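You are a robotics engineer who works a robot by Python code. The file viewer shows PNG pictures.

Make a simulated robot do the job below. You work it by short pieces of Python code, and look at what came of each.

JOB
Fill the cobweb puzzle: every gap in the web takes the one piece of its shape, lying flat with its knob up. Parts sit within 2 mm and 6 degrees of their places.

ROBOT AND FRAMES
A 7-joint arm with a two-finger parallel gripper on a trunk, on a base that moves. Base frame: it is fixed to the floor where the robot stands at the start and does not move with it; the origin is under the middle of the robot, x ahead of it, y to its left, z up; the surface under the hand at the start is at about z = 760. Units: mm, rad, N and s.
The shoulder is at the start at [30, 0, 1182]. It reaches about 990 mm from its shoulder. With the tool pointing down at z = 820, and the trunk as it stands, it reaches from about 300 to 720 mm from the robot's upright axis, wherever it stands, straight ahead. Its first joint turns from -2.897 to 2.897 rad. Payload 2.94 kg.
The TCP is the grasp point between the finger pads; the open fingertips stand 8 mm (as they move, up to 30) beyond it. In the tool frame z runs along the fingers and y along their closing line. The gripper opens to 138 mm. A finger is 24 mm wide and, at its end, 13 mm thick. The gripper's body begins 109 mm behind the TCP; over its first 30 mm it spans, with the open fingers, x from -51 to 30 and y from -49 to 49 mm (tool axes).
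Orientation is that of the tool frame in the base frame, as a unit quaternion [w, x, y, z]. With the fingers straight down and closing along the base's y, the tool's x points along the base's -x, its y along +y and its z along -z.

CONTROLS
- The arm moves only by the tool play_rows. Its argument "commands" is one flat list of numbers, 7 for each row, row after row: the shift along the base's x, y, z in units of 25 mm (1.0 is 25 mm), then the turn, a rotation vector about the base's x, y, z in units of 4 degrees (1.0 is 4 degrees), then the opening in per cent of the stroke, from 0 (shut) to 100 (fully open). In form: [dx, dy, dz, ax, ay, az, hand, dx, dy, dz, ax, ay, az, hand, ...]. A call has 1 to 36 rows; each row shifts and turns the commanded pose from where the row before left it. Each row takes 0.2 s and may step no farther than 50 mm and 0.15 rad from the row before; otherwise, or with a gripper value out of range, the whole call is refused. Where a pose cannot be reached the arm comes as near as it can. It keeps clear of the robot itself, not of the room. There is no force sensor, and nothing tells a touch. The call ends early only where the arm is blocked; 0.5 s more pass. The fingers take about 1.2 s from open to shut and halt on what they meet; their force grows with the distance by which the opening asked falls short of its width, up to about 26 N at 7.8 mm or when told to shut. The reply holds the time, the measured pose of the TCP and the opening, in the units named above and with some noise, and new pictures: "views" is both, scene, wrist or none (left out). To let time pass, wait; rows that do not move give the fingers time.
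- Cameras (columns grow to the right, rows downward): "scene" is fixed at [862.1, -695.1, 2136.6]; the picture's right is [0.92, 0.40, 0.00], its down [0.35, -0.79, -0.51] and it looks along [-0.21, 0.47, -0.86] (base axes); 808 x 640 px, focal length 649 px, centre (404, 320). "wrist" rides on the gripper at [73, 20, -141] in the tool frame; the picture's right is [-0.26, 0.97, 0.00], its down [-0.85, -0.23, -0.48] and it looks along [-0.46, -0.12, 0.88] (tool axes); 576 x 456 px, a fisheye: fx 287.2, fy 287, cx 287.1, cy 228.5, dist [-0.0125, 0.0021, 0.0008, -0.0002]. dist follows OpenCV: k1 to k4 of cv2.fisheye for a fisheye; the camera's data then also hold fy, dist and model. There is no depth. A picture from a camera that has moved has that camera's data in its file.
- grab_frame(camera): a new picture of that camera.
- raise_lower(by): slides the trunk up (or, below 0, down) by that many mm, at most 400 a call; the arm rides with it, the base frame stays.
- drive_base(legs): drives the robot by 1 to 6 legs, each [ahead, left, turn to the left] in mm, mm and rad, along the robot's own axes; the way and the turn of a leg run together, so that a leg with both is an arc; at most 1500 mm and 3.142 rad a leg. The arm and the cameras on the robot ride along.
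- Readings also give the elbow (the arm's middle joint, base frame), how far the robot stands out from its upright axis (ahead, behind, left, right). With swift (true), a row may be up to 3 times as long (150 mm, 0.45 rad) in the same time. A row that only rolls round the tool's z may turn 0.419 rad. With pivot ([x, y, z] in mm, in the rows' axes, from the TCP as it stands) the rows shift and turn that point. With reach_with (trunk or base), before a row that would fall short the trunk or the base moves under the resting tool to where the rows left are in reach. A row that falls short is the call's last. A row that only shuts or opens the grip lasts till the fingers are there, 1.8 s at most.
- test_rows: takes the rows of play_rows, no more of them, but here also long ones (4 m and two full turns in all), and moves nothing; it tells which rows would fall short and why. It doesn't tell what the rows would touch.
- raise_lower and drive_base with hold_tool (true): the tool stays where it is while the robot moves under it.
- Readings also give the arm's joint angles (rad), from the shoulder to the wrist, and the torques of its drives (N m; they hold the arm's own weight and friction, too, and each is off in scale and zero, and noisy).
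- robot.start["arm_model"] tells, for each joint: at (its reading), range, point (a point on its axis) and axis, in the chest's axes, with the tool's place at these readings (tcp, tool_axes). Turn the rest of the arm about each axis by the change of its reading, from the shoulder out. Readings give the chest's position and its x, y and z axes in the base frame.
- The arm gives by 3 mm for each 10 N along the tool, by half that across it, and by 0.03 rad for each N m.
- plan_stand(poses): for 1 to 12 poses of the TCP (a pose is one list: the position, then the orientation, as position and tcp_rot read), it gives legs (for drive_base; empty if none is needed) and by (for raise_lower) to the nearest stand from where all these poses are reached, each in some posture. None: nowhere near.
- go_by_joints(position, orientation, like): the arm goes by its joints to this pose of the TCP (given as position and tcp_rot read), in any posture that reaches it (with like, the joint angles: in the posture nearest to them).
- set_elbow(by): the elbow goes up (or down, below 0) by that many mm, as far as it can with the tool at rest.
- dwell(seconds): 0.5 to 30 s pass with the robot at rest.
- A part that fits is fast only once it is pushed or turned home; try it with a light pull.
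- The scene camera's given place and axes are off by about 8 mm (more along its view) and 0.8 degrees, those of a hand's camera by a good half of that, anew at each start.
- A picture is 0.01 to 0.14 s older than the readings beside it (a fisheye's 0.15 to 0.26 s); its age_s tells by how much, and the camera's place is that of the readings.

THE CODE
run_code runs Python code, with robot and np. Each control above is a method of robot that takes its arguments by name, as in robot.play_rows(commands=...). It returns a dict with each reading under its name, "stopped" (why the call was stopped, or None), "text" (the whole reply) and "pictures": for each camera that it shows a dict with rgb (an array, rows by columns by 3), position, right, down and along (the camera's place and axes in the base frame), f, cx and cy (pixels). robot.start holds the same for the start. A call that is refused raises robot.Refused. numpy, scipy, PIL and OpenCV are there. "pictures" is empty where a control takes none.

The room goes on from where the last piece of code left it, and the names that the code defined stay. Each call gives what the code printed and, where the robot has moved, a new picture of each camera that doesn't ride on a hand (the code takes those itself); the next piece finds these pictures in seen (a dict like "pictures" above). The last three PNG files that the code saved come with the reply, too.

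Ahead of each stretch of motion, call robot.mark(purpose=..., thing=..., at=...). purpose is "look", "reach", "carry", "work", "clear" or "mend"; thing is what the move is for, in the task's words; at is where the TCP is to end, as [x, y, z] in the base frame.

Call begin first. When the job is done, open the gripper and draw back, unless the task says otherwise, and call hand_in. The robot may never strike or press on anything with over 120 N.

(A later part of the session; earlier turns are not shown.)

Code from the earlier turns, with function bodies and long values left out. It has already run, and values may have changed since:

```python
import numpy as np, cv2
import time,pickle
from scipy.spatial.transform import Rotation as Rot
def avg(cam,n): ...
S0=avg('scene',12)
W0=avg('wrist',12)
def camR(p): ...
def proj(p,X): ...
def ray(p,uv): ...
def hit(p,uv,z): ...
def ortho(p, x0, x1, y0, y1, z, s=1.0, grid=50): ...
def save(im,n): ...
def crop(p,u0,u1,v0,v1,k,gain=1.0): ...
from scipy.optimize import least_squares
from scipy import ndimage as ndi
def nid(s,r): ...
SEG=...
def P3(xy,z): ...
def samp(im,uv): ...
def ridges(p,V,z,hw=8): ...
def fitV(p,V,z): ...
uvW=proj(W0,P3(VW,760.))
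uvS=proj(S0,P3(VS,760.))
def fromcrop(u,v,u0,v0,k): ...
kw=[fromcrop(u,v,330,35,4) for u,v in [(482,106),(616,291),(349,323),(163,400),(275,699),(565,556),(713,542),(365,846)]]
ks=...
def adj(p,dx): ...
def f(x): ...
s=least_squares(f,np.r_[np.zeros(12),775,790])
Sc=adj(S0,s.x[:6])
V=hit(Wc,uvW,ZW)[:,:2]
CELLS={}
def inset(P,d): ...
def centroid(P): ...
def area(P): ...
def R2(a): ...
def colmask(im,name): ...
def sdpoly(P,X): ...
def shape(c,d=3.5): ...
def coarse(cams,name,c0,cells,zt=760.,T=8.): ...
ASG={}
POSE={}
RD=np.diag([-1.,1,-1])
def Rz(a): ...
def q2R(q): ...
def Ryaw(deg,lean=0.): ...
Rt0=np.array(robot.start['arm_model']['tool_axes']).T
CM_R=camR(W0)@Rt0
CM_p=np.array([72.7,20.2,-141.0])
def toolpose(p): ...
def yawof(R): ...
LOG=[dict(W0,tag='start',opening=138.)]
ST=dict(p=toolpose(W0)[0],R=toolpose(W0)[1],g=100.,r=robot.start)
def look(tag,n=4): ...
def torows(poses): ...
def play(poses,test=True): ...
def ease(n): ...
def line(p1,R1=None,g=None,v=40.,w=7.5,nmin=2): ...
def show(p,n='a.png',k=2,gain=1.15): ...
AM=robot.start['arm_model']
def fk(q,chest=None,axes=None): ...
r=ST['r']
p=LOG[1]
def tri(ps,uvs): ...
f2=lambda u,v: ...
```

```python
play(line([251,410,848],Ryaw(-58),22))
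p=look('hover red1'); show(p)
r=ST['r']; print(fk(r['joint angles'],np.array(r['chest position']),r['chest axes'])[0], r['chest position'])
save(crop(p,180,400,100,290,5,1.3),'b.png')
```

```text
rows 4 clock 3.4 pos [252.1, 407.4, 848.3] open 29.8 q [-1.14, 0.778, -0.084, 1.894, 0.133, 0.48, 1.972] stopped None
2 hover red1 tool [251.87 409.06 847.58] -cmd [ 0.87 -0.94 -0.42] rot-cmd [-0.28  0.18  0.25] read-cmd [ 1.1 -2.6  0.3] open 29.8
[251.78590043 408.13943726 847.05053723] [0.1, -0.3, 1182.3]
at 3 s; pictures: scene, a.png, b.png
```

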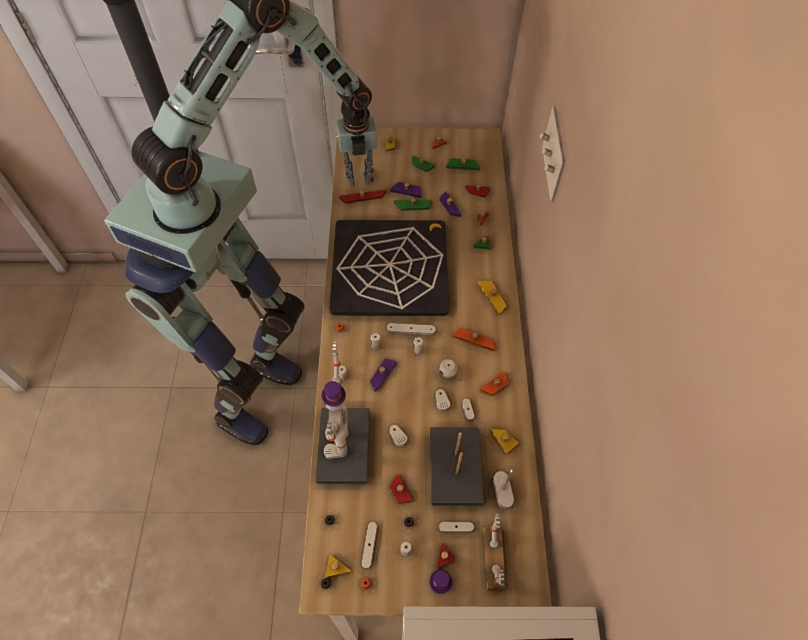

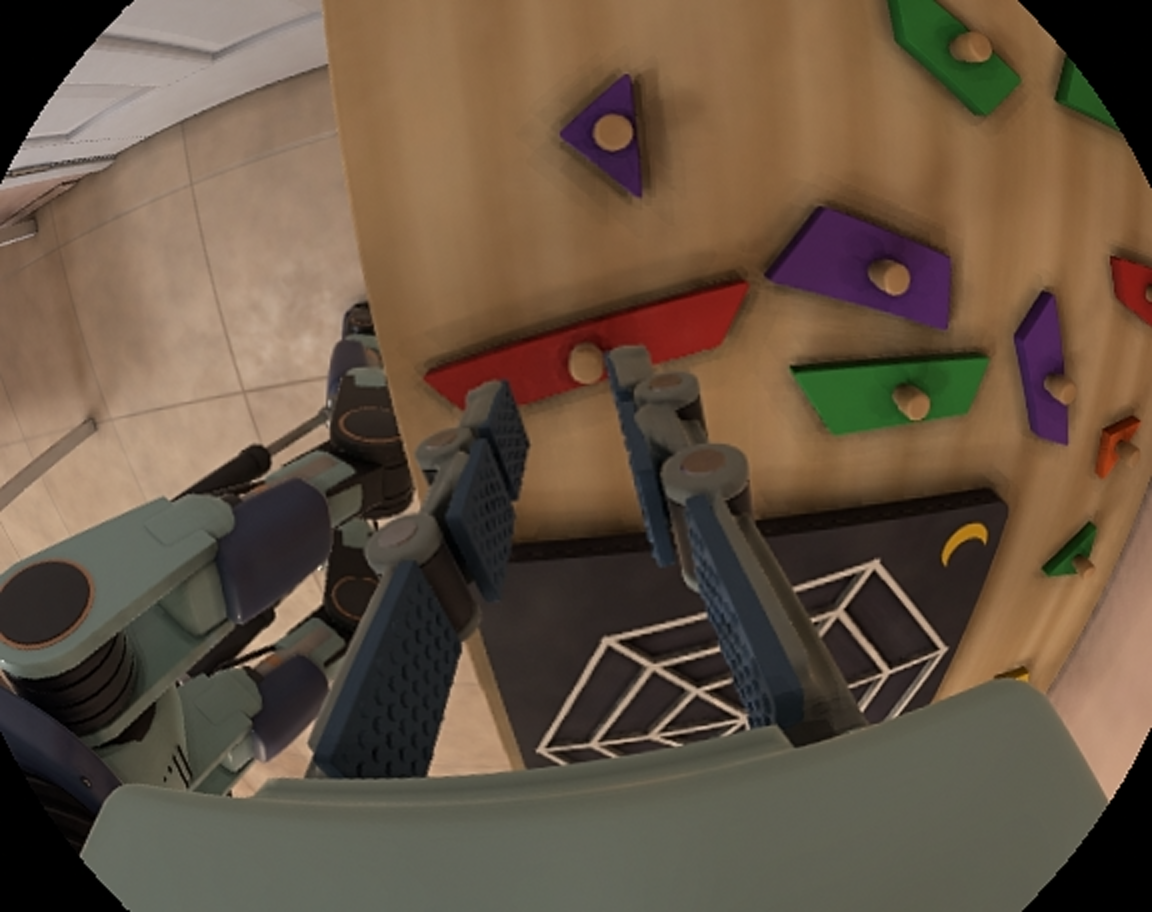

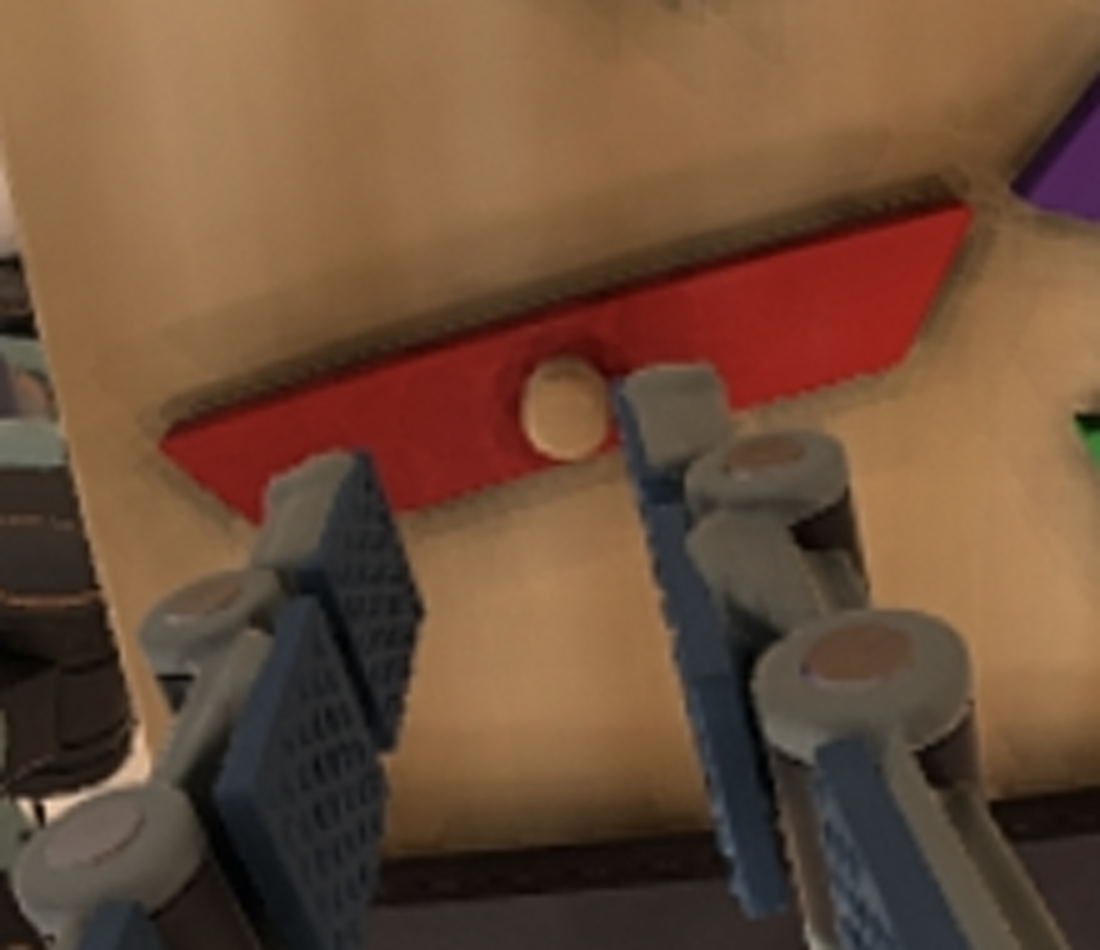

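```python
def chrom(c): c=np.asarray(c,float)+3; return c/c.sum(-1,keepdims=True)
def is_col(c,name):
    c=np.asarray(c,float)+3; r,g,b=c[...,0],c[...,1],c[...,2]; k=name[:2]
    if k=='pu': return (b>1.45*g)&(r>1.2*g)
    if k=='gr': return (g>1.5*r)&(g>1.5*b)
    if k=='re': return (r>2.9*g)&(g<1.6*b)
    if k=='or': return (r>1.9*g)&(g>1.7*b)
    if k=='ye': return (g>2.7*b)&(r<1.75*g)
    if k=='th': return (r>125)&(b>0.66*r)&(r>1.05*b)&(r>g)
    if k=='bo': return (r<85)&(b<1.12*r)&(g<1.0*r)&(b>0.6*r)
    if k=='wo': return (r>1.15*g)&(g>1.2*b)&(r<1.65*g)&(g<2.1*b)
def edgepts(p,X,D,Nin,search=2.5,off=2.2):
    # X points on a 3D edge, D its direction, Nin inward normal -> subpixel edge places, inner and outer colours
    im=p['rgb']; u=proj(p,X); t=proj(p,X+D*0.5)-u; t/=np.linalg.norm(t,axis=1)[:,None]; n=np.stack([-t[:,1],t[:,0]],1)
    n*=np.sign(((proj(p,X+Nin*0.5)-u)*n).sum(1))[:,None]
    o=np.arange(-search-off-0.5,search+off+0.51,0.25)
    if 'sm' not in p: p['sm']=[ndi.spline_filter(np.asarray(im[...,c],np.float32),3).astype(np.float32) for c in range(3)]
    pr=0
    for a in (-0.8,0,0.8):
        uv=u[:,None]+o[None,:,None]*n[:,None]+a*t[:,None]
        pr=pr+np.stack([ndi.map_coordinates(p['sm'][c],[uv[...,1],uv[...,0]],order=3,prefilter=False,mode='nearest') for c in range(3)],-1)/3
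    gm=np.linalg.norm(pr[:,4:]-pr[:,:-4],axis=2); og=o[2:-2]
    return u,n,o,pr,og,gm
def pick_edge(p,X,D,Nin,fin,fout,search=2.5,off=2.0,ming=10):
    if len(X)==0: return np.zeros((0,2)),np.zeros(0,bool)
    u,n,o,pr,og,gm=edgepts(p,X,D,Nin,search,off); k=int(round(off/0.25))
    I=np.where(np.abs(og)<=search)[0]; ci=pr[:,np.minimum(I+2+k,len(o)-1)]; co=pr[:,np.maximum(I+2-k,0)]
    ok=fin(ci)&fout(co,ci)&(gm[:,I]>=gm[:,I-1])&(gm[:,I]>=gm[:,I+1])&(gm[:,I]>ming)
    sc=np.where(ok,gm[:,I]*np.exp(-0.5*(og[I]/search)**2),-1); j=I[sc.argmax(1)]; good=sc.max(1)>0; a=np.arange(len(X))
    g0,g1,g2=gm[a,j-1],gm[a,j],gm[a,j+1]; d=np.clip(0.5*(g0-g2)/np.minimum(g0-2*g1+g2,-1e-6),-1,1)
    uv=u+n*(og[j]+0.25*d)[:,None]; H,W=p['rgb'].shape[:2]
    good&=(uv[:,0]>4)&(uv[:,0]<W-5)&(uv[:,1]>4)&(uv[:,1]<H-5)
    if p.get('model')=='fisheye': good&=(np.hypot(uv[:,0]-288,uv[:,1]-228)<305)&(uv[:,1]<np.interp(uv[:,0],[0,130,300,385,500,576],[390,385,372,358,335,335]))
    return uv,good
def camrays(p,uv):
    q=dict(p,right=np.array([1.,0,0]),down=np.array([0,1.,0]),along=np.array([0,0,1.])); return ray(q,uv)
def setcam(p,pos,R): 
    if 'sm' not in p: p['sm']=[ndi.spline_filter(np.asarray(p['rgb'][...,c],np.float32),3).astype(np.float32) for c in range(3)]
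    return dict(p,position=pos,right=R[0],down=R[1],along=R[2])
G=dict(mount=np.zeros(6),zw=777.,ww=4.0,wh=4.,zp=768.,T=8.,d=3.0,zk=789.,rk=6.5,V=V.copy(),scene=s.x[:6].copy() if len(s.x)==14 else None)
def wcam(p,mount=None,dv=None):
    mount=G['mount'] if mount is None else mount; dv=p.get('dv',np.zeros(6)) if dv is None else dv
    t,R=toolpose(p); t=t+dv[:3]; R=Rot.from_rotvec(dv[3:]).as_matrix()@R
    return t+R@(CM_p+mount[:3]),CM_R@Rot.from_rotvec(mount[3:]).as_matrix().T@R.T
def cam(p): return setcam(p,*wcam(p))
def truetool(p):
    dv=p.get('dv',np.zeros(6)); t,R=toolpose(p); return t+dv[:3],Rot.from_rotvec(dv[3:]).as_matrix()@R
def meas_web(c,search=2.5,step=2.5):
    V=G['V']; K=[];S=[];X=[];D=[];N=[]
    for k,(a,b) in enumerate(SEG):
        d=V[b]-V[a]; L=np.linalg.norm(d); d=d/L; n=np.array([-d[1],d[0]])
        for t in np.arange(12 if a==0 else 6,L-6,step):
            x=V[a]+d*t; v=(x-c['position'][:2])/(c['position'][2]-G['zw'])
            for sg in (-1,1):
                if sg*(v@n)>-0.03: K.append(k);S.append(sg);X.append([*(x+sg*n*G['ww']/2),G['zw']]);D.append([*d,0]);N.append([*(-sg*n),0])
    K,S,X,D,N=map(np.array,(K,S,X,D,N))
    uv,ok=pick_edge(c,X,D,N,lambda c:is_col(c,'th'),lambda c,ci:is_col(c,'bo'),search,1.5,25)
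    return dict(k=K[ok],s=S[ok],uv=uv[ok],ray=camrays(c,uv[ok]))
def res_lines(pos,R,rays,A,B):
    n=np.cross(A-pos,B-pos); n/=np.linalg.norm(n,axis=1)[:,None]; return ((rays@R)*n).sum(1)*287
SEGA=np.array(SEG)
def res_web(pos,R,m,V,zw,ww):
    a=V[SEGA[m['k'],0]]; b=V[SEGA[m['k'],1]]; d=b-a; d=d/np.linalg.norm(d,axis=1)[:,None]; o=np.stack([-d[:,1],d[:,0]],1)*(m['s']*ww/2)[:,None]
    return res_lines(pos,R,m['ray'],P3(a+o,zw),P3(b+o,zw))
def meas_poly(c,Q,name,T,search=2.5,step=1.5,up=np.array([0,0,1.]),bottom=True):
    # Q: top face corners (3D, counter-clockwise from above)
    K=[];Lv=[];X=[];D=[];N=[];Ty=[]
    for i in range(len(Q)):
        A,B=Q[i],Q[(i+1)%len(Q)]; L=np.linalg.norm(B-A); d=(B-A)/L; n=np.cross(up,d)
        ts=np.arange(3.5,L-3,step); x=A+ts[:,None]*d
        u=proj(c,x); t=proj(c,x+d*0.5)-u; t/=np.linalg.norm(t,axis=1)[:,None]; ni=np.stack([-t[:,1],t[:,0]],1); ni*=np.sign(((proj(c,x+n*0.5)-u)*ni).sum(1))[:,None]
        w=-((proj(c,x-up*T)-u)*ni).sum(1)
        for j in range(len(ts)):
            if w[j]<0.4: opts=[(0,0)]
            elif w[j]>2.6: opts=[(0,1)]+([(1,0)] if bottom else [])
            else: opts=[(0,2)]
            for lv,ty in opts: K.append(i);Lv.append(lv);Ty.append(ty);X.append(x[j]-up*T*lv);D.append(d);N.append(n)
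    K,Lv,Ty,X,D,N=map(np.array,(K,Lv,Ty,X,D,N)); uv=np.zeros((len(K),2)); ok=np.zeros(len(K),bool); fi=lambda c:is_col(c,name)
    bg=lambda c,ci:(~is_col(c,name))&(is_col(c,'wo')|is_col(c,'bo')|is_col(c,'th'))
    m=Ty==0; uv[m],ok[m]=pick_edge(c,X[m],D[m],N[m],fi,bg,search,1.8,10)
    m=Ty==1; uv[m],ok[m]=pick_edge(c,X[m],D[m],N[m],fi,lambda c,ci:is_col(c,name)&(c.sum(-1)<0.88*ci.sum(-1)),search,1.3,6)
    m=Ty==2; uv[m],ok[m]=pick_edge(c,X[m],D[m],N[m],fi,lambda c,ci:c.max(-1)>0,search,1.5,10)
    wt=np.where(Ty==2,0.3,np.where(Lv==1,0.6,1.0))
    return dict(k=K[ok],lv=np.where(Ty==2,0.3,Lv)[ok],w=wt[ok],uv=uv[ok],ray=camrays(c,uv[ok]))
def res_poly(pos,R,m,Q,T,up=np.array([0,0,1.])):
    o=-m['lv'][:,None]*T*up; return res_lines(pos,R,m['ray'],Q[m['k']]+o,Q[(m['k']+1)%len(Q)]+o)*m['w']
def shape(c,d=None,V=None):
    P=inset((G['V'] if V is None else V)[CELLS[c]],G['d'] if d is None else d); return P-centroid(P)
def placed(P,x): return P@R2(x[2]).T+x[:2]
# first a rough fit from hand-picked points
f2=lambda u,v: fromcrop(u,v,0,0,2)
obs=[]  # (view, point name, uv)
for i,n in enumerate(['purT1','yel1','purT2','red1','grn3','grn1','orT1','pur2']): obs+=[(0,n,kw[i]),(-1,n,ks[i])]
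obs+=[(1,n,f2(*uv)) for n,uv in [('purT2',(728,117)),('red1',(650,259)),('grn3',(860,377)),('grn1',(978,155)),('orT1',(1059,76)),('pur2',(974,416)),('pur1',(871,281))]]
obs+=[(2,n,f2(*uv)) for n,uv in [('purT2',(613,132)),('red1',(586,367)),('grn3',(915,406)),('grn1',(977,47)),('pur2',(1064,392)),('pur1',(895,279))]]
obs+=[(0,i,uvW[i]) for i in range(22)]+[(-1,i,uvS[i]) for i in range(22)]
obs+=[(1,i,fromcrop(*uv,220,230,6)) for i,uv in [(0,(642,484)),(6,(395,114)),(9,(84,431)),(12,(259,668)),(15,(595,799)),(18,(914,701))]]
obs+=[(2,i,f2(*uv)) for i,uv in [(3,(876,563)),(6,(607,640)),(9,(540,750)),(21,(944,650))]]
kn=['purT1','yel1','purT2','red1','grn3','grn1','orT1','pur2','pur1']
def f(x):
    cs={i:dict(LOG[i],**dict(zip(['position','right','down','along'],(lambda a:(a[0],*a[1]))(wcam(LOG[i],x[:6],x[14+6*i:20+6*i]))))) for i in range(3)}; cs[-1]=adj(S0,x[6:12])
    Vv=x[32:76].reshape(-1,2); Kk=x[76:].reshape(-1,2)
    r=[(proj(cs[v],np.r_[Kk[kn.index(n)],x[13]] if isinstance(n,str) else np.r_[Vv[n],x[12]])-uv)/0.4 for v,n,uv in obs]
    return np.r_[np.concatenate(r),x[:3]/3,x[3:6]/0.006,x[6:9]/6,x[9:12]/0.009,(x[14:32].reshape(3,6)/[0.6,0.6,0.6,0.0015,0.0015,0.0015]).ravel()]
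sb=least_squares(f,np.r_[np.zeros(12),777,789,np.zeros(18),V.ravel(),np.array([POSE[k][:2] for k in kn]).ravel()],x_scale='jac')
np.set_printoptions(suppress=True,linewidth=160)
sd=np.sqrt(np.diag(np.linalg.inv(sb.jac.T@sb.jac)))
print(sb.x[:14].round(4)); print(sd[:14].round(4)); print(sb.x[14:32].reshape(3,6).round(4)); print(np.std(sb.fun)); print(dict(zip(kn,sb.x[76:].reshape(-1,2).round(1).tolist())))
```

```text
[ -7.2426  -0.2251   2.1862  -0.0021  -0.0047  -0.0016   1.1063  -6.0544   8.549    0.0129  -0.0009  -0.003  777.8315 784.5702]
[1.4054 1.4814 2.8955 0.0023 0.0023 0.0042 4.8212 4.3695 5.1231 0.0027 0.0032 0.004  3.237  3.3005]
[[ 0.3922  0.0529 -0.224   0.0008  0.     -0.002 ]
 [-0.2834  0.8184 -0.5304 -0.0007  0.001   0.0018]
 [-0.1198 -0.8108  0.669  -0.0002 -0.0007  0.0002]]
0.5328675694105888
{'purT1': [159.2, 571.2], 'yel1': [244.2, 631.1], 'purT2': [242.4, 491.3], 'red1': [259.4, 406.5], 'grn3': [400.9, 436.8], 'grn1': [363.9, 591.7], 'orT1': [375.4, 691.8], 'pur2': [493.3, 478.4], 'pur1': [363.1, 481.7]}
at 3 s; pictures: none, as the robot has not moved
```

```python
G['mount']=sb.x[:6].copy(); G['scene']=sb.x[6:12].copy(); G['zw']=sb.x[12]+1; G['zk']=sb.x[13]; G['V']=sb.x[32:76].reshape(-1,2).copy(); G['zp']=G['zk']-18
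for i in range(3): LOG[i]['dv']=sb.x[14+6*i:20+6*i].copy()
KN={k:v for k,v in zip(kn,sb.x[76:].reshape(-1,2))}
Sold=Sc; Sc=adj(S0,G['scene'])
for k in POSE:
    POSE[k][:2]=KN[k] if k in KN else hit(Sc,proj(Sold,np.r_[POSE[k][:2],764.]),G['zp']-4)[:2]
def toolcam(p): return dict(p,position=CM_p+G['mount'][:3],**dict(zip(['right','down','along'],CM_R@Rot.from_rotvec(G['mount'][3:]).as_matrix().T)))
def tips(p,uvl,uvr,op):
    c=toolcam(p); a=ray(c,np.array(uvl)); b=ray(c,np.array(uvr)); a=a/a[2]; b=b/b[2]; t=op/(b[1]-a[1]); print((c['position']+a*t).round(1),(c['position']+b*t).round(1))
tips(LOG[2],fromcrop(360,452,180,100,5),fromcrop(617,382,180,100,5),29.8); tips(LOG[1],f2(445,398),f2(671,340),69.4); tips(LOG[0],f2(333,455),f2(802,333),138)
def overlay(p,polys=(),web=True,box=(0,576,0,456),k=2,pts=(),gain=1.2):
    c=cam(p) if p.get('model') and 'tag' in p else p; o=crop(p,*box,k,gain).copy()
    def ln(A,B,col):
        uv=(proj(c,A+(B-A)*np.linspace(0,1,12)[:,None])-[box[0],box[2]]+0.5)*k-0.5
        cv2.polylines(o,[np.round(np.clip(uv,-1e4,1e4)*16).astype(np.int32)],False,col,1,cv2.LINE_AA,4)
    if web:
        for cc,ix in CELLS.items():
            Q=P3(inset(G['V'][ix],G['ww']/2),G['zw'])
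            for i in range(len(Q)): ln(Q[i-1],Q[i],(0,255,255))
    for Q in polys:
        for i in range(len(Q)): ln(Q[i-1],Q[i],(255,255,255))
    for uv in pts:
        for u in (np.asarray(uv)-[box[0],box[2]]+0.5)*k-0.5: cv2.circle(o,(int(round(u[0])),int(round(u[1]))),1,(0,0,255),-1)
    return o
def fitpose(name,cell,views,x0,searches=(5,3,2),free=False):
    P=shape(cell); x=np.array(x0,float); cs=[cam(LOG[i]) for i in views]; n=len(P); e=np.zeros(2*n)
    for sr in searches:
        ms=[meas_poly(c,P3(placed(P,x)+e.reshape(-1,2),G['zp']),name,G['T'],sr) for c in cs]
        def f(y):
            Q=P3(placed(P,x)+y.reshape(-1,2) if free else placed(P,y),G['zp'])
            return np.concatenate([res_poly(c['position'],camR(c),m,Q,G['T']) for c,m in zip(cs,ms)]+[y*0.02 if free else (y-x0)*[0.02,0.02,0.3]])
        so=least_squares(f,e if free else x,loss='soft_l1',f_scale=0.4)
        if free: e=so.x
        else: x=so.x
    return (placed(P,x)+e.reshape(-1,2) if free else x),so,ms
def ident(Q):
    out=[]
    for c in CELLS:
        P=shape(c)
        if len(P)!=len(Q): continue
        for sh in range(len(P)):
            q=np.roll(Q,sh,0); m=q.mean(0); pm=P.mean(0); H=(P-pm).T@(q-m); a=np.arctan2(H[0,1]-H[1,0],H[0,0]+H[1,1]); x=np.r_[m-R2(a)@pm,a]
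            out.append((np.sqrt(((placed(P,x)-q)**2).sum(1).mean()),c,x))
    return sorted(out,key=lambda t:t[0])
PQ={};pts=[]
for k in ['red1','purT2','pur1','grn3','pur2','grn1']:
    Q,so,ms=fitpose(k,ASG[k],[2,1],POSE[k],(6,4,3,2),True); PQ[k]=Q; pts.append(ms[0]['uv']); I=ident(Q)
    print(k,np.linalg.norm(np.roll(Q,-1,0)-Q,axis=1).round(1),round(np.std(so.fun),2),[(c,round(e,1)) for e,c,x in I[:3]],I[0][2].round(2))
m=meas_web(cam(LOG[2])); pts.append(m['uv'])
save(overlay(LOG[2],[P3(Q,G['zp']) for Q in PQ.values()],box=(200,560,10,390),k=3,pts=pts),'a.png')
```

```text
[ 15.1 -13.7  11.6] [15.5 16.1 11.6]
[ 12.1 -34.5  19.2] [12.  34.9 19.2]
[ 10.5 -68.9   2.6] [11.5 69.1  2.6]
red1 [ 28.6 140.3  29.1 107.4] 0.33 [((0, 2), np.float64(1.5)), ((1, 2), np.float64(14.1)), ((6, 2), np.float64(14.6))] [260.24 405.82  -0.02]
purT2 [37.4 41.5 52.8] 0.44 [((3, 0), np.float64(2.0)), ((1, 0), np.float64(2.4)), ((4, 0), np.float64(2.7))] [242.46 491.99  -0.23]
pur1 [39.9 95.4 34.4 68.4] 0.41 [((4, 2), np.float64(1.9)), ((5, 2), np.float64(3.8)), ((2, 2), np.float64(4.9))] [365.72 482.15  -0.93]
grn3 [ 30.7 111.7  39.   80.4] 0.15 [((3, 2), np.float64(2.2)), ((1, 2), np.float64(4.0)), ((6, 2), np.float64(4.4))] [404.27 436.38  -2.77]
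pur2 [ 32.7 101.4  33.5  64. ] 0.31 [((0, 1), np.float64(2.0)), ((5, 2), np.float64(4.4)), ((2, 2), np.float64(4.4))] [498.45 479.08  -1.38]
grn1 [33.9 80.2 33.3 52.2] 0.39 [((1, 1), np.float64(1.9)), ((6, 1), np.float64(2.4)), ((3, 1), np.float64(5.2))] [366.43 594.47  -1.61]
at 3 s; pictures: a.png
```

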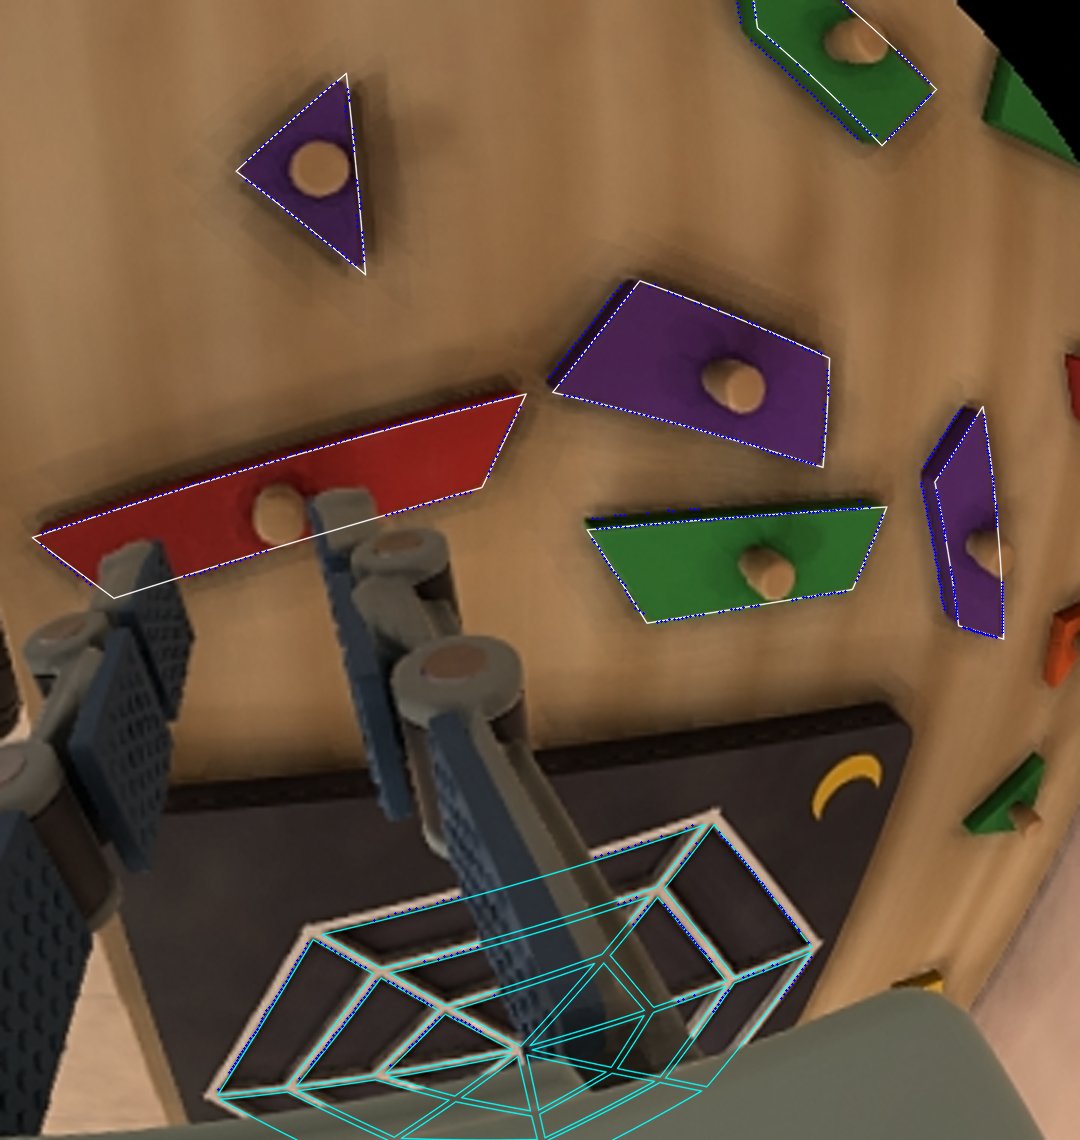

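```python
from scipy.sparse import lil_matrix
def V2p(V):
    c=V[0]; E=V[1:].reshape(7,3,2)-c; a=np.arctan2(E[:,2,1],E[:,2,0]); return np.r_[c,a,np.linalg.norm(E,axis=2).ravel()]
def p2V(x):
    u=np.stack([np.cos(x[2:9]),np.sin(x[2:9])],1); return np.vstack([x[:2],(x[:2]+x[9:].reshape(7,3,1)*u[:,None]).reshape(-1,2)])
def meas_knob(c,xy,z,name,search=2.5):
    a=np.linspace(0,2*np.pi,40,endpoint=False); U=np.stack([np.cos(a),np.sin(a),0*a],1); v=(xy-c['position'][:2]); v=np.r_[v/(c['position'][2]-z),0]
    U=U[U@v>-0.02]; X=np.r_[xy,z]+U*G['rk']
    uv,ok=pick_edge(c,X,np.cross([0,0,1.],U),-U,lambda c:is_col(c,'wo')&(c[...,0]>120),lambda c,ci:is_col(c,name),search,1.8,15)
    return dict(uv=uv[ok],ray=camrays(c,uv[ok]))
def res_knob(pos,R,m,xy,z,rk):
    d=m['ray']@R; t=(z-pos[2])/d[:,2]; X=pos+d*t[:,None]; return (np.linalg.norm(X[:,:2]-xy,axis=1)-rk)*287/t
SIGV=np.array([0.5,0.5,0.5,0.001,0.001,0.001])
GK=['zw','ww','zp','T','d','zk','rk']
def BA(views,pieces,search=2.0,prior_z=(2.2,2.5),verbose=True):
    # pieces: {name: [views in which it lies untouched on the table]}
    cs={i:cam(LOG[i]) for i in views}; nm=list(pieces)
    MW={i:meas_web(cs[i],search) for i in views}
    MP={(k,i):meas_poly(cs[i],P3(placed(shape(ASG[k]),POSE[k]),G['zp']),k,G['T'],search) for k in nm for i in pieces[k]}
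    MK={(k,i):meas_knob(cs[i],POSE[k][:2],G['zk'],k,search) for k in nm for i in pieces[k]}
    x0=np.r_[G['mount'],[G[k] for k in GK],V2p(G['V']),np.concatenate([LOG[i].get('dv',np.zeros(6)) for i in views]),np.concatenate([POSE[k] for k in nm])]
    o1=43; o2=o1+6*len(views)
    def blocks(x):
        g=dict(zip(GK,x[6:13])); V=p2V(x[13:43]); dv=x[o1:o2].reshape(-1,6); ps=x[o2:].reshape(-1,3)
        C={i:wcam(LOG[i],x[:6],dv[j]) for j,i in enumerate(views)}; B=[]
        for j,i in enumerate(views):
            if len(MW[i]['k'])>10: B.append((res_web(*C[i],MW[i],V,g['zw'],g['ww'])/0.6,j,None,'web'))
            B.append((dv[j]/SIGV/1.0,j,None,'prior'))
        for a,k in enumerate(nm):
            Q=P3(placed(shape(ASG[k],g['d'],V),ps[a]),g['zp'])
            for i in pieces[k]:
                B.append((res_poly(*C[i],MP[k,i],Q,g['T'])/0.6,views.index(i),a,'poly'))
                B.append((res_knob(*C[i],MK[k,i],ps[a,:2],g['zk'],g['rk'])/0.8,views.index(i),a,'knob'))
        B.append((np.r_[x[:2]/5,(x[2]-prior_z[0])/prior_z[1],x[3:6]/0.006],None,None,'prior')); return B
    B=blocks(x0); n=sum(len(b[0]) for b in B); J=np.zeros((n,len(x0)),bool); J[:,:43]=1; r=0; rob=np.zeros(n,bool)
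    for b,j,a,ty in B:
        if j is not None: J[r:r+len(b),o1+6*j:o1+6*j+6]=1
        if a is not None: J[r:r+len(b),o2+3*a:o2+3*a+3]=1
        rob[r:r+len(b)]=ty!='prior'; r+=len(b)
    F=lambda x:np.concatenate([b[0] for b in blocks(x)])
    groups=[[i] for i in range(43)]+[list(range(o1+a,o2,6)) for a in range(6)]+[list(range(o2+a,len(x0),3)) for a in range(3)]
    x=x0.copy()
    for it in range(5):
        f0=F(x); A=np.zeros(J.shape)
        for gi in groups:
            y=x.copy(); y[gi]+=1e-5; df=(F(y)-f0)/1e-5
            for c in gi: A[:,c]=df*J[:,c]
        w=np.where(rob,1/(1+(f0/0.8)**2),1.); H=A.T@(A*w[:,None]); x=x-np.linalg.solve(H+1e-6*np.eye(len(x)),A.T@(w*f0))
    sd=np.sqrt(np.diag(np.linalg.inv(H+1e-6*np.eye(len(x)))))
    G['mount']=x[:6].copy(); G.update(dict(zip(GK,x[6:13]))); G['V']=p2V(x[13:43])
    for j,i in enumerate(views): LOG[i]['dv']=x[o1+6*j:o1+6*j+6].copy()
    for a,k in enumerate(nm): POSE[k]=x[o2+3*a:o2+3*a+3].copy()
    if verbose:
        print('mount',x[:6].round(4),'sd',sd[:6].round(4)); print({k:(round(float(G[k]),2),round(float(s),2)) for k,s in zip(GK,sd[6:13])})
        B=blocks(x)
        for ty in ('web','poly','knob'):
            e=np.concatenate([b[0] for b in B if b[3]==ty]); print(ty,len(e),'mad px',round(1.48*np.median(np.abs(e))*0.6,3))
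        for j,i in enumerate(views): print(i,LOG[i]['dv'][:3].round(2),np.degrees(LOG[i]['dv'][3:]).round(2),len(MW[i]['k']))
for k,Q in PQ.items(): POSE[k]=ident(Q)[0][2]
G['d']=2.3
pv={'red1':[0,1,2],'purT2':[0,1,2],'pur1':[1,2],'grn3':[0,1,2],'pur2':[1,2],'grn1':[1,2]}
t=time.time()
BA([0,1,2],pv,4,verbose=False);BA([0,1,2],pv,2.5,verbose=False);BA([0,1,2],pv,1.5); print(time.time()-t)
print({k:POSE[k].round(2) for k in pv})
save(overlay(LOG[2],[P3(placed(shape(ASG[k]),POSE[k]),G['zp']) for k in pv],box=(200,560,10,390),k=3),'a.png')
```

```text
mount [-5.5171  0.8001  2.1861 -0.0006 -0.0045  0.0015] sd [1.1421 1.4416 2.4999 0.0012 0.0014 0.0058]
{'zw': (774.81, 2.75), 'ww': (4.25, 0.17), 'zp': (766.98, 2.76), 'T': (9.03, 0.17), 'd': (2.48, 0.05), 'zk': (782.94, 2.77), 'rk': (6.19, 0.18)}
web 1580 mad px 0.145
poly 2006 mad px 0.18
knob 122 mad px 0.144
0 [ 0.1  -0.21  0.35] [ 0.04 -0.03 -0.13] 721
1 [ 0.01  0.75 -0.76] [-0.06  0.08  0.17] 623
2 [-0.12 -0.55  0.4 ] [ 0.03 -0.05 -0.04] 236
8.013110876083374
{'red1': array([259.15, 407.87,  -0.02]), 'purT2': array([242.07, 493.91,  -0.22]), 'pur1': array([364.7 , 483.52,  -0.94]), 'grn3': array([403.42, 438.06,  -2.77]), 'pur2': array([497.1 , 480.06,  -1.38]), 'grn1': array([366.04, 595.28,  -1.59])}
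at 3 s; pictures: a.png
```

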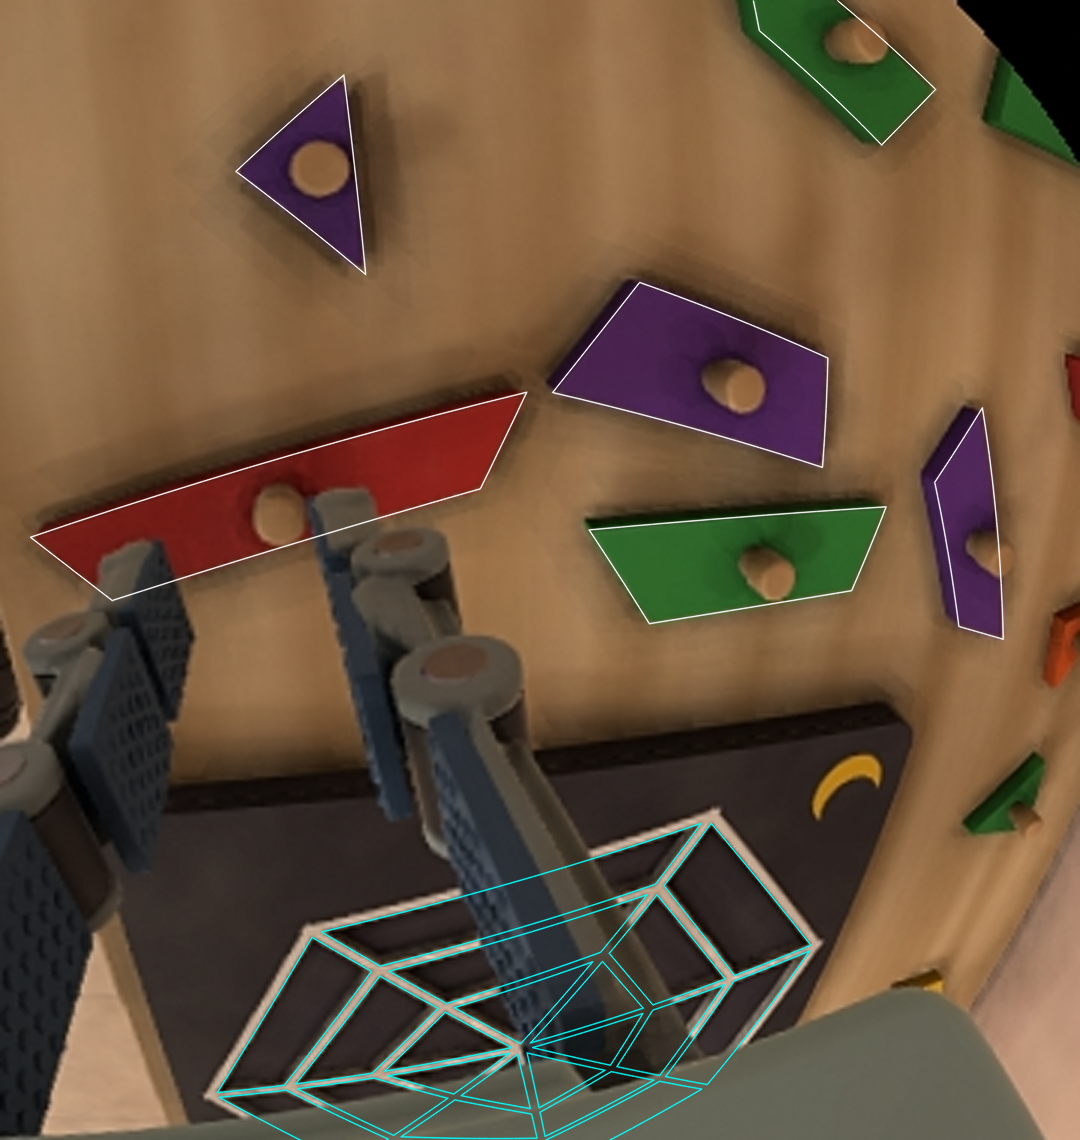

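```python
T_=[crop(LOG[0],130,190,220,280,8,1.8),crop(LOG[0],390,450,155,215,8,1.8),crop(LOG[1],190,250,190,250,8,1.8),crop(LOG[1],325,385,158,218,8,1.8),crop(LOG[2],220,280,180,240,8,1.8),crop(LOG[2],285,345,165,225,8,1.8)]
save(np.vstack([np.hstack(T_[0::2]),np.hstack(T_[1::2])]),'a.png')
```

```text
at 3 s; pictures: a.png
```

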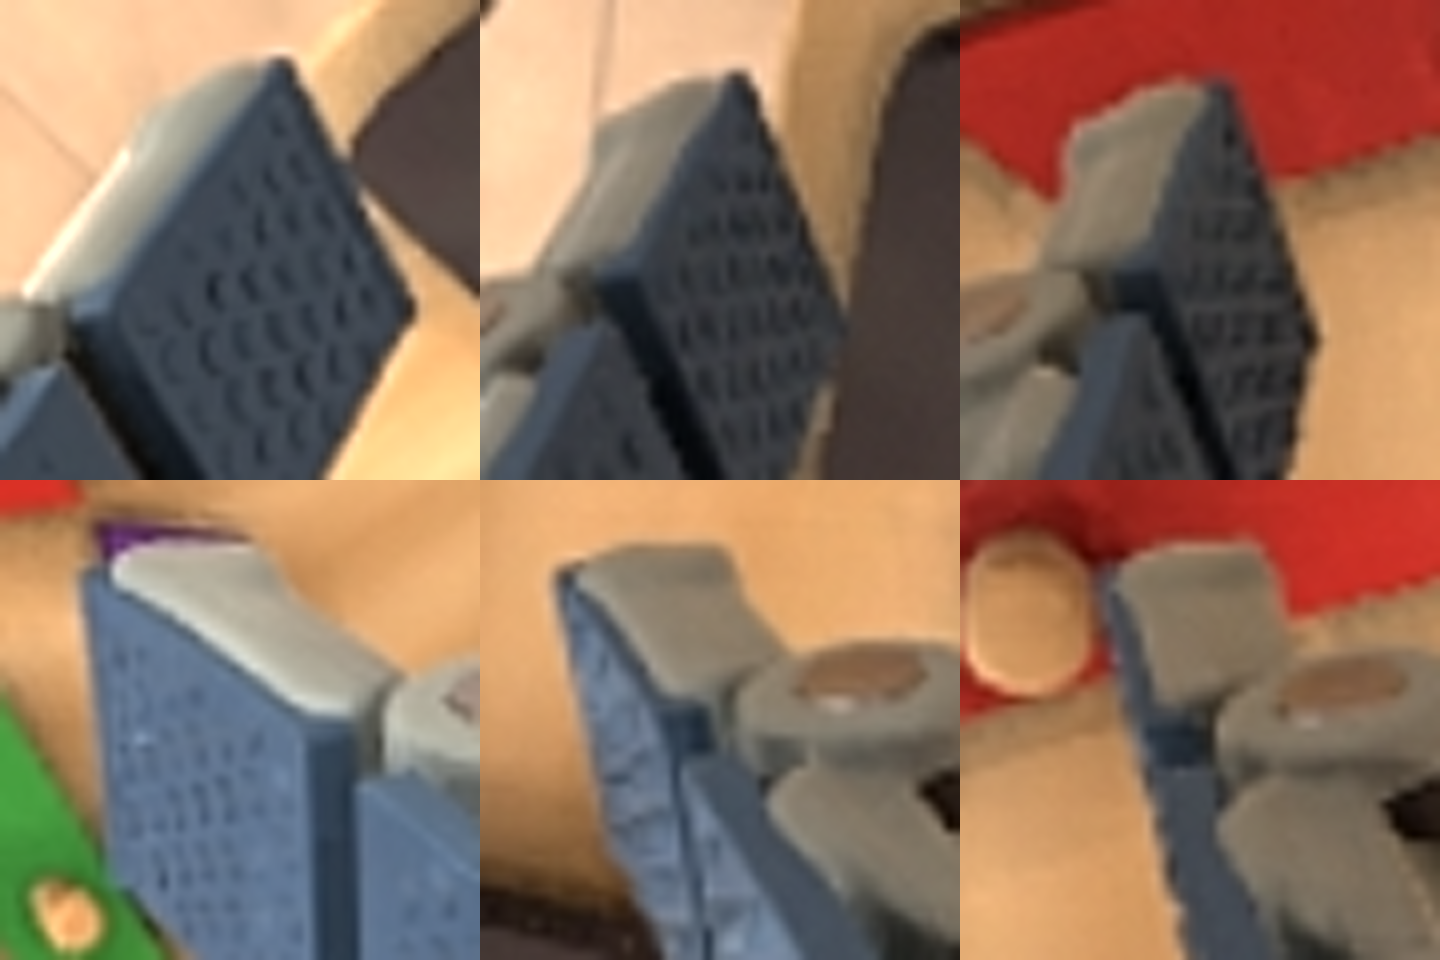

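```python
FO=[(0,-1,1,fromcrop(290,60,130,220,8)),(0,-1,-1,fromcrop(417,315,130,220,8)),(0,1,1,fromcrop(82,92,390,155,8)),(0,1,-1,fromcrop(113,410,390,155,8)),
(1,-1,1,fromcrop(268,70,190,190,8)),(1,-1,-1,fromcrop(366,330,190,190,8)),(1,1,1,fromcrop(75,90,325,158,8)),(1,1,-1,fromcrop(127,365,325,158,8)),
(2,-1,1,fromcrop(272,80,220,180,8)),(2,-1,-1,fromcrop(359,342,220,180,8)),(2,1,1,fromcrop(135,88,285,165,8))]
def f(x):
    c=toolcam(LOG[0]); r=[]
    for v,sy,sx,uv in FO: r.append((proj(c,np.array([sx*x[3]+x[5],sy*(LOG[v]['opening']+x[4])/2+x[6],x[v]]))-uv)/0.4)
    return np.r_[np.concatenate(r),x[5:7]/3]
so=least_squares(f,[8,24,29,12,0,0,0]); print(so.x.round(2),np.sqrt(np.diag(np.linalg.inv(so.jac.T@so.jac))).round(2),so.fun.round(1))
```

```text
[ 3.77 24.84 26.01 11.93  0.94  0.63  0.04] [0.52 0.76 0.85 0.09 0.36 0.28 0.11] [-1.  -0.9 -0.1 -0.7 -0.2  1.9  0.3 -0.5 -0.  -1.   1.1 -1.8 -0.7  0.5  1.9  2.5 -1.5 -1.5 -0.1 -0.4  0.2  1.7  0.2  0. ]
at 3 s; pictures: none, as the robot has not moved
```

```python
def fkpose(r): return fk(r['joint angles'],np.array(r['chest position']),r['chest axes'])
t,R=truetool(LOG[2]); err=t-ST['p']; print(err)
tgt=np.r_[POSE['red1'][:2],798.]-err*[1,1,0.5]
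robot.mark(purpose='reach',thing='long red puzzle piece',at=tgt.tolist())
L=line(tgt,g=18,v=25)
play(L+[(tgt,ST['R'],0.)])
p=look('grip red1'); p['fk']=fkpose(ST['r']); print(p['fk'][0]-ST['p'])
show(p); save(crop(p,150,420,120,290,5,1.3),'b.png')
```

```text
[ 0.75472116 -1.48838935 -0.01577434]
rows 4 clock 5.1 pos [258.0, 409.2, 796.9] open 13.0 q [-1.119, 0.901, -0.07, 1.85, 0.147, 0.396, 1.95] stopped None
3 grip red1 tool [257.81 409.66 798.11] -cmd [-0.58  0.3   0.1 ] rot-cmd [-0.03  0.09  0.27] read-cmd [-0.4 -0.2 -1.1] open 13.0
[-0.67418936 -0.36507015 -0.78778549]
at 5 s; pictures: scene, a.png, b.png
```

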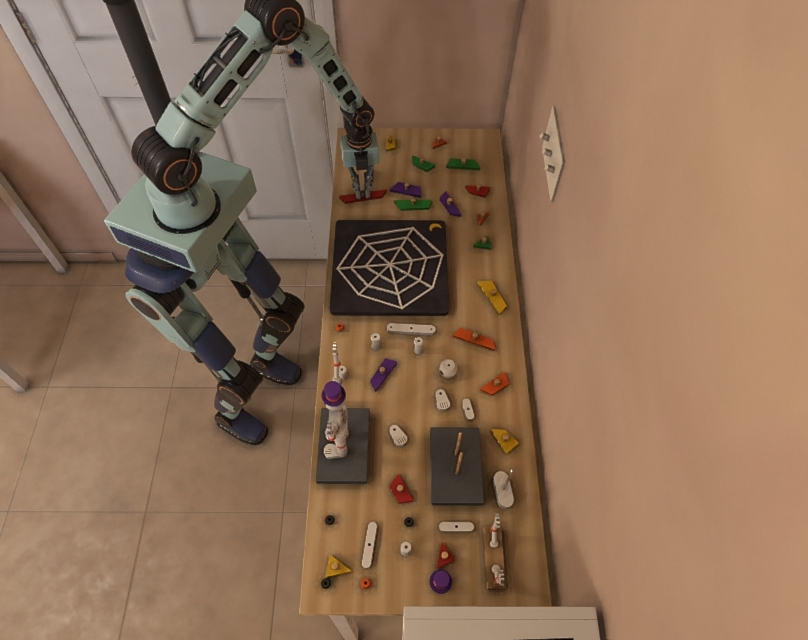

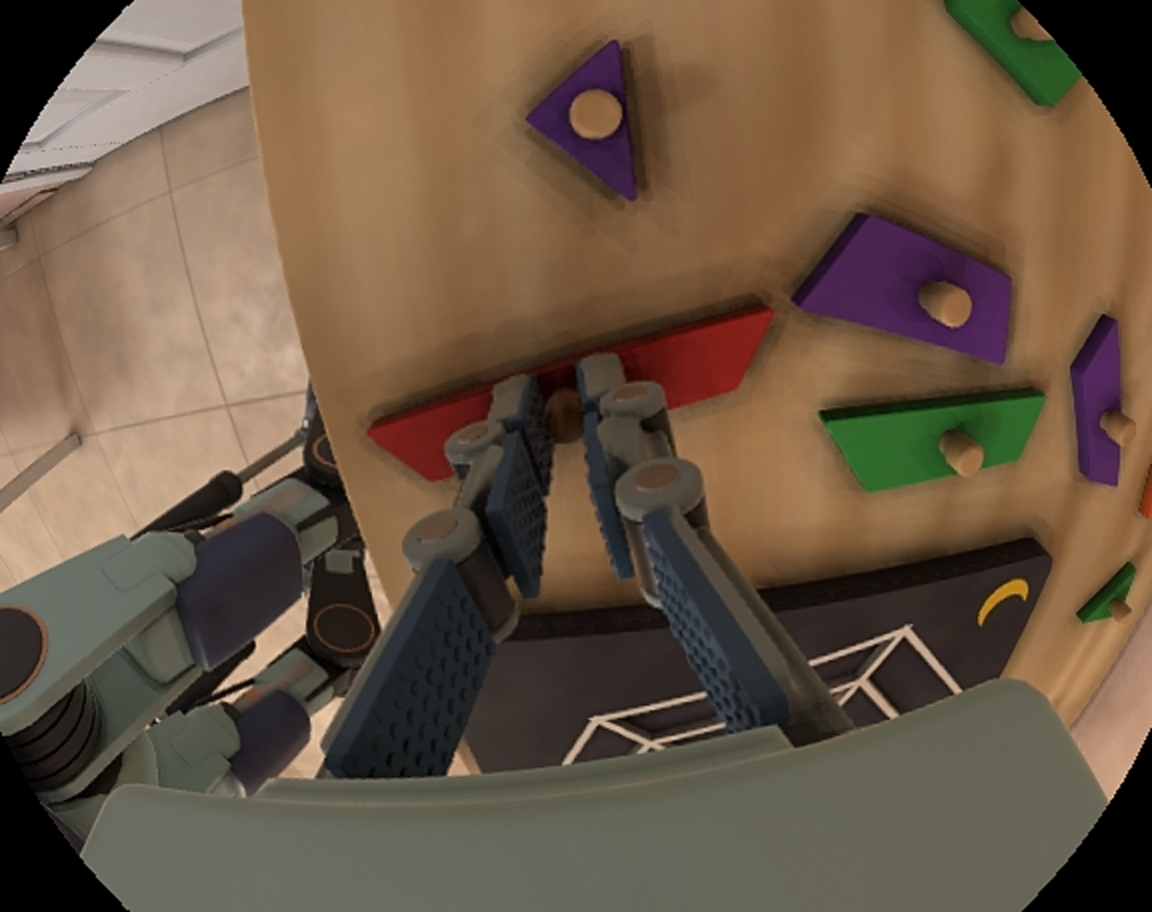

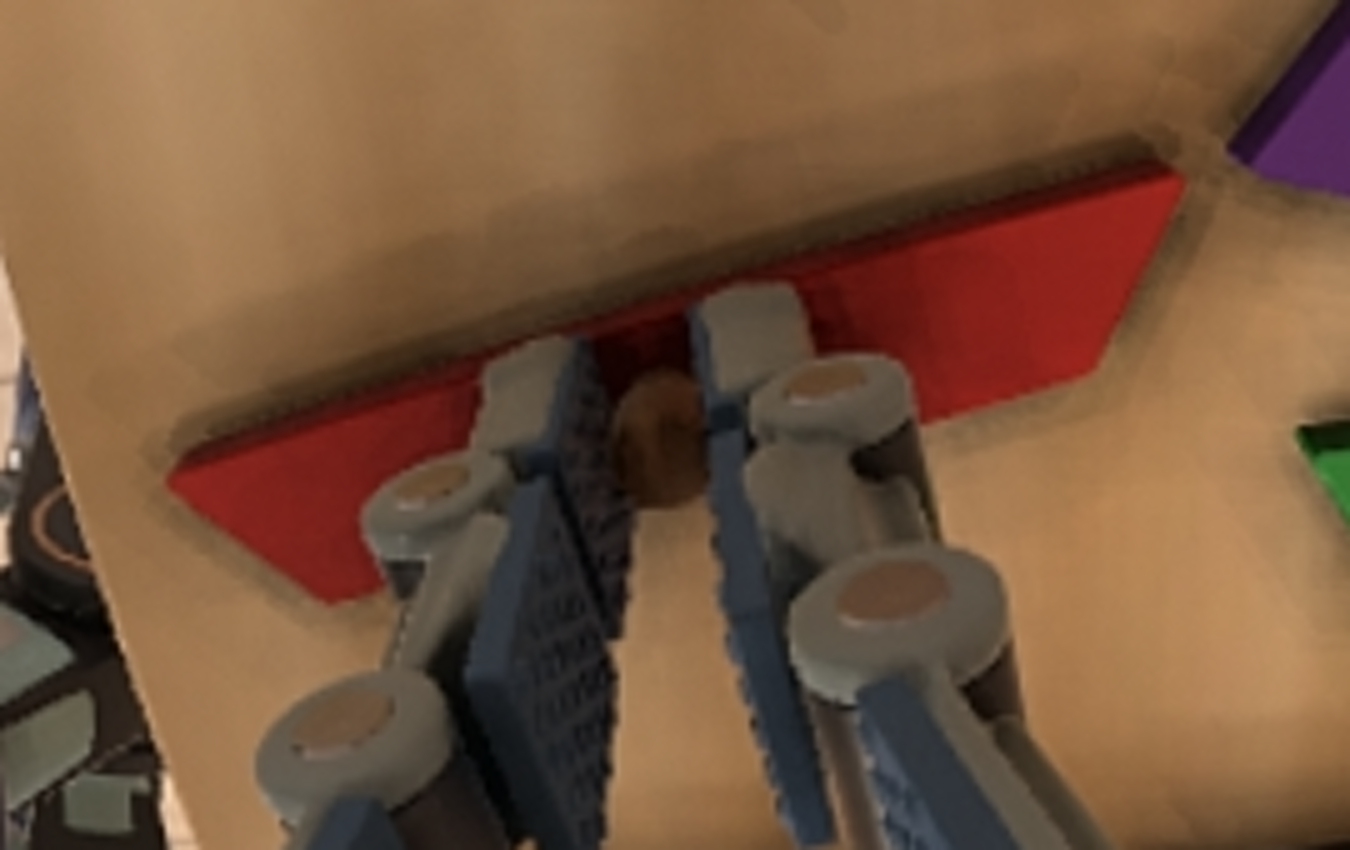

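```python
for k in ['purT2','pur1','grn3','pur2']: pv[k].append(3)
BA([0,1,2,3],pv,3,verbose=False);BA([0,1,2,3],pv,1.5)
def inhand_from_table(name,i):
    x,so,ms=fitpose(name,ASG[name],[i],POSE[name],(5,3,1.5)); t,R=truetool(LOG[i])
    H=dict(name=name,p=R.T@(np.r_[x[:2],G['zp']]-t),R=R.T@Rz(x[2])); H['p0']=H['p'].copy(); H['R0']=H['R'].copy()
    print('in hand',H['p'].round(2),'moved',(x-POSE[name])[:2].round(2),round(np.degrees(x[2]-POSE[name][2]),2),'rms',round(np.std(so.fun),2),np.bincount(ms[0]['k'])); return H
H=inhand_from_table('red1',3)
def cellc(c): return centroid(inset(G['V'][CELLS[c]],G['d']))
def goal(H,h):
    # tool pose that holds the piece over its gap, its underside h above the threads' top
    R=H['R'].T; return np.r_[cellc(ASG[H['name']]),G['zw']+h+G['T']]-R@H['p'],R
def arc(p1,R1,g1=None,top=None,v=38.,w=7.0,up=None,dn=None,gs=(0.25,0.8)):
    # straight up, over, straight down, with round corners
    p0,R0,g0=ST['p'],ST['R'],ST['g']; p1=np.array(p1,float); g1=g0 if g1 is None else g1
    u=np.linspace(0,1,2001); D=np.linalg.norm((p1-p0)[:2]); a=top-p0[2]; b=top-p1[2]
    r1=min(max(a,0)*(0.6 if up is None else up),D*0.45); r2=min(max(b,0)*(0.6 if dn is None else dn),D*0.45); e=np.r_[(p1-p0)[:2]/max(D,1e-6),0]; Z=np.array([0,0,1.])
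    A=np.r_[p0[:2],top]; B=np.r_[p1[:2],top]; k=np.linspace(0,1,60)[:,None]; w1=min(2*r1,D*0.48); w2=min(2*r2,D*0.48)
    bez=lambda a,b,c:(1-k)**2*a+2*k*(1-k)*b+k**2*c
    pts=np.vstack([p0,bez(A-Z*r1,A,A+e*w1),bez(B-e*w2,B,B-Z*r2),p1])
    pts=np.vstack([pts[i]+(pts[i+1]-pts[i])*np.linspace(0,1,12,endpoint=False)[:,None] for i in range(len(pts)-1)]+[p1[None]])
    fr=np.clip((pts-p0)@e/max(D,1e-6),0,1)
    dy=yawof(R1)-yawof(R0); az=lambda p:np.degrees(np.arctan2(p[1]-ST['r']['robot x, y, heading'][1],p[0]-ST['r']['robot x, y, heading'][0]))
    wr=lambda a:(a+180)%360-180
    dy=(az(p1)-az(p0))+wr(yawof(R1)-az(p1))-wr(yawof(R0)-az(p0))     # the way round that the wrist's range allows
    rest=Rot.from_matrix(R0.T@Rz(-np.radians(dy))@R1).as_rotvec()
    dl=np.linalg.norm(np.diff(pts,axis=0),axis=1); vert=np.abs(np.diff(pts[:,2]))/np.maximum(dl,1e-9)
    cost=np.maximum(dl/v*(1+0.7*vert),np.diff(fr)*np.hypot(dy,np.degrees(np.linalg.norm(rest)))/w); cum=np.r_[0,np.cumsum(cost+1e-9)]
    n=int(np.ceil(cum[-1]*1.25))+1; tt=np.arange(1,n+1)/n; ta=min(0.2,2.5/n); vv=1/(1-ta)
    ss=np.where(tt<ta,vv*tt**2/(2*ta),np.where(tt>1-ta,1-vv*(1-tt)**2/(2*ta),vv*(tt-ta/2)))*cum[-1]
    out=[]
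    for s_ in ss:
        q=np.array([np.interp(s_,cum,pts[:,j]) for j in range(3)]); f_=np.interp(s_,cum,fr)
        out.append((q,Rz(np.radians(dy*f_))@R0@Rot.from_rotvec(rest*f_).as_matrix(),g0+(g1-g0)*float(np.clip((f_-gs[0])/(gs[1]-gs[0]),0,1))))
    out[-1]=(p1,R1,g1); return out
tp,tR=goal(H,7); print(tp,yawof(tR))
robot.mark(purpose='carry',thing='long red piece to its gap in the web',at=goal(H,-4)[0].tolist())
L=arc(tp,tR,top=850); print(np.array([l[0] for l in L]).round(0))
play(L); p=look('over red1'); p['fk']=fkpose(ST['r']); print(p['fk'][0]-ST['p'])
show(p); save(crop(p,150,420,120,290,5,1.3),'b.png')
```

```text
mount [-6.4431  0.9192  2.1727 -0.0026 -0.0046  0.001 ] sd [0.9734 1.3916 2.499  0.0011 0.0013 0.0058]
{'zw': (777.58, 2.62), 'ww': (4.14, 0.16), 'zp': (769.72, 2.63), 'T': (8.95, 0.13), 'd': (2.46, 0.04), 'zk': (785.69, 2.63), 'rk': (6.27, 0.12)}
web 1642 mad px 0.143
poly 2533 mad px 0.185
knob 156 mad px 0.161
0 [ 0.26 -0.22 -0.05] [ 0.02 -0.04 -0.08] 711
1 [-0.38  0.96 -0.31] [-0.12  0.1   0.22] 619
2 [-0.65 -0.41  1.44] [-0.   -0.02  0.04] 233
3 [ 0.76 -0.33 -1.08] [ 0.1  -0.08 -0.19] 79
in hand [-1.88  0.31 27.31] moved [ 0.36 -0.16] 0.21 rms 0.23 [16 70 16 16]
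[382.05222168 297.2088799  820.85063033] -57.12230325495069
[[258. 409. 802.]
 [258. 409. 815.]
 [262. 406. 833.]
 [276. 394. 845.]
 [297. 375. 850.]
 [320. 353. 850.]
 [344. 332. 850.]
 [367. 311. 849.]
 [381. 298. 838.]
 [382. 297. 825.]
 [382. 297. 821.]]
rows 11 clock 7.7 pos [381.6, 297.4, 821.6] open 13.0 q [-0.745, 0.831, -0.056, 1.901, 0.11, 0.412, 1.606] stopped None
4 over red1 tool [382.33 296.02 822.02] -cmd [ 0.28 -1.19  1.17] rot-cmd [ 0.07  0.01 -0.24] read-cmd [-0.5  0.2  0.7] open 13.0
[-0.29351324 -0.82024687 -0.16616843]
at 8 s; pictures: scene, a.png, b.png
```

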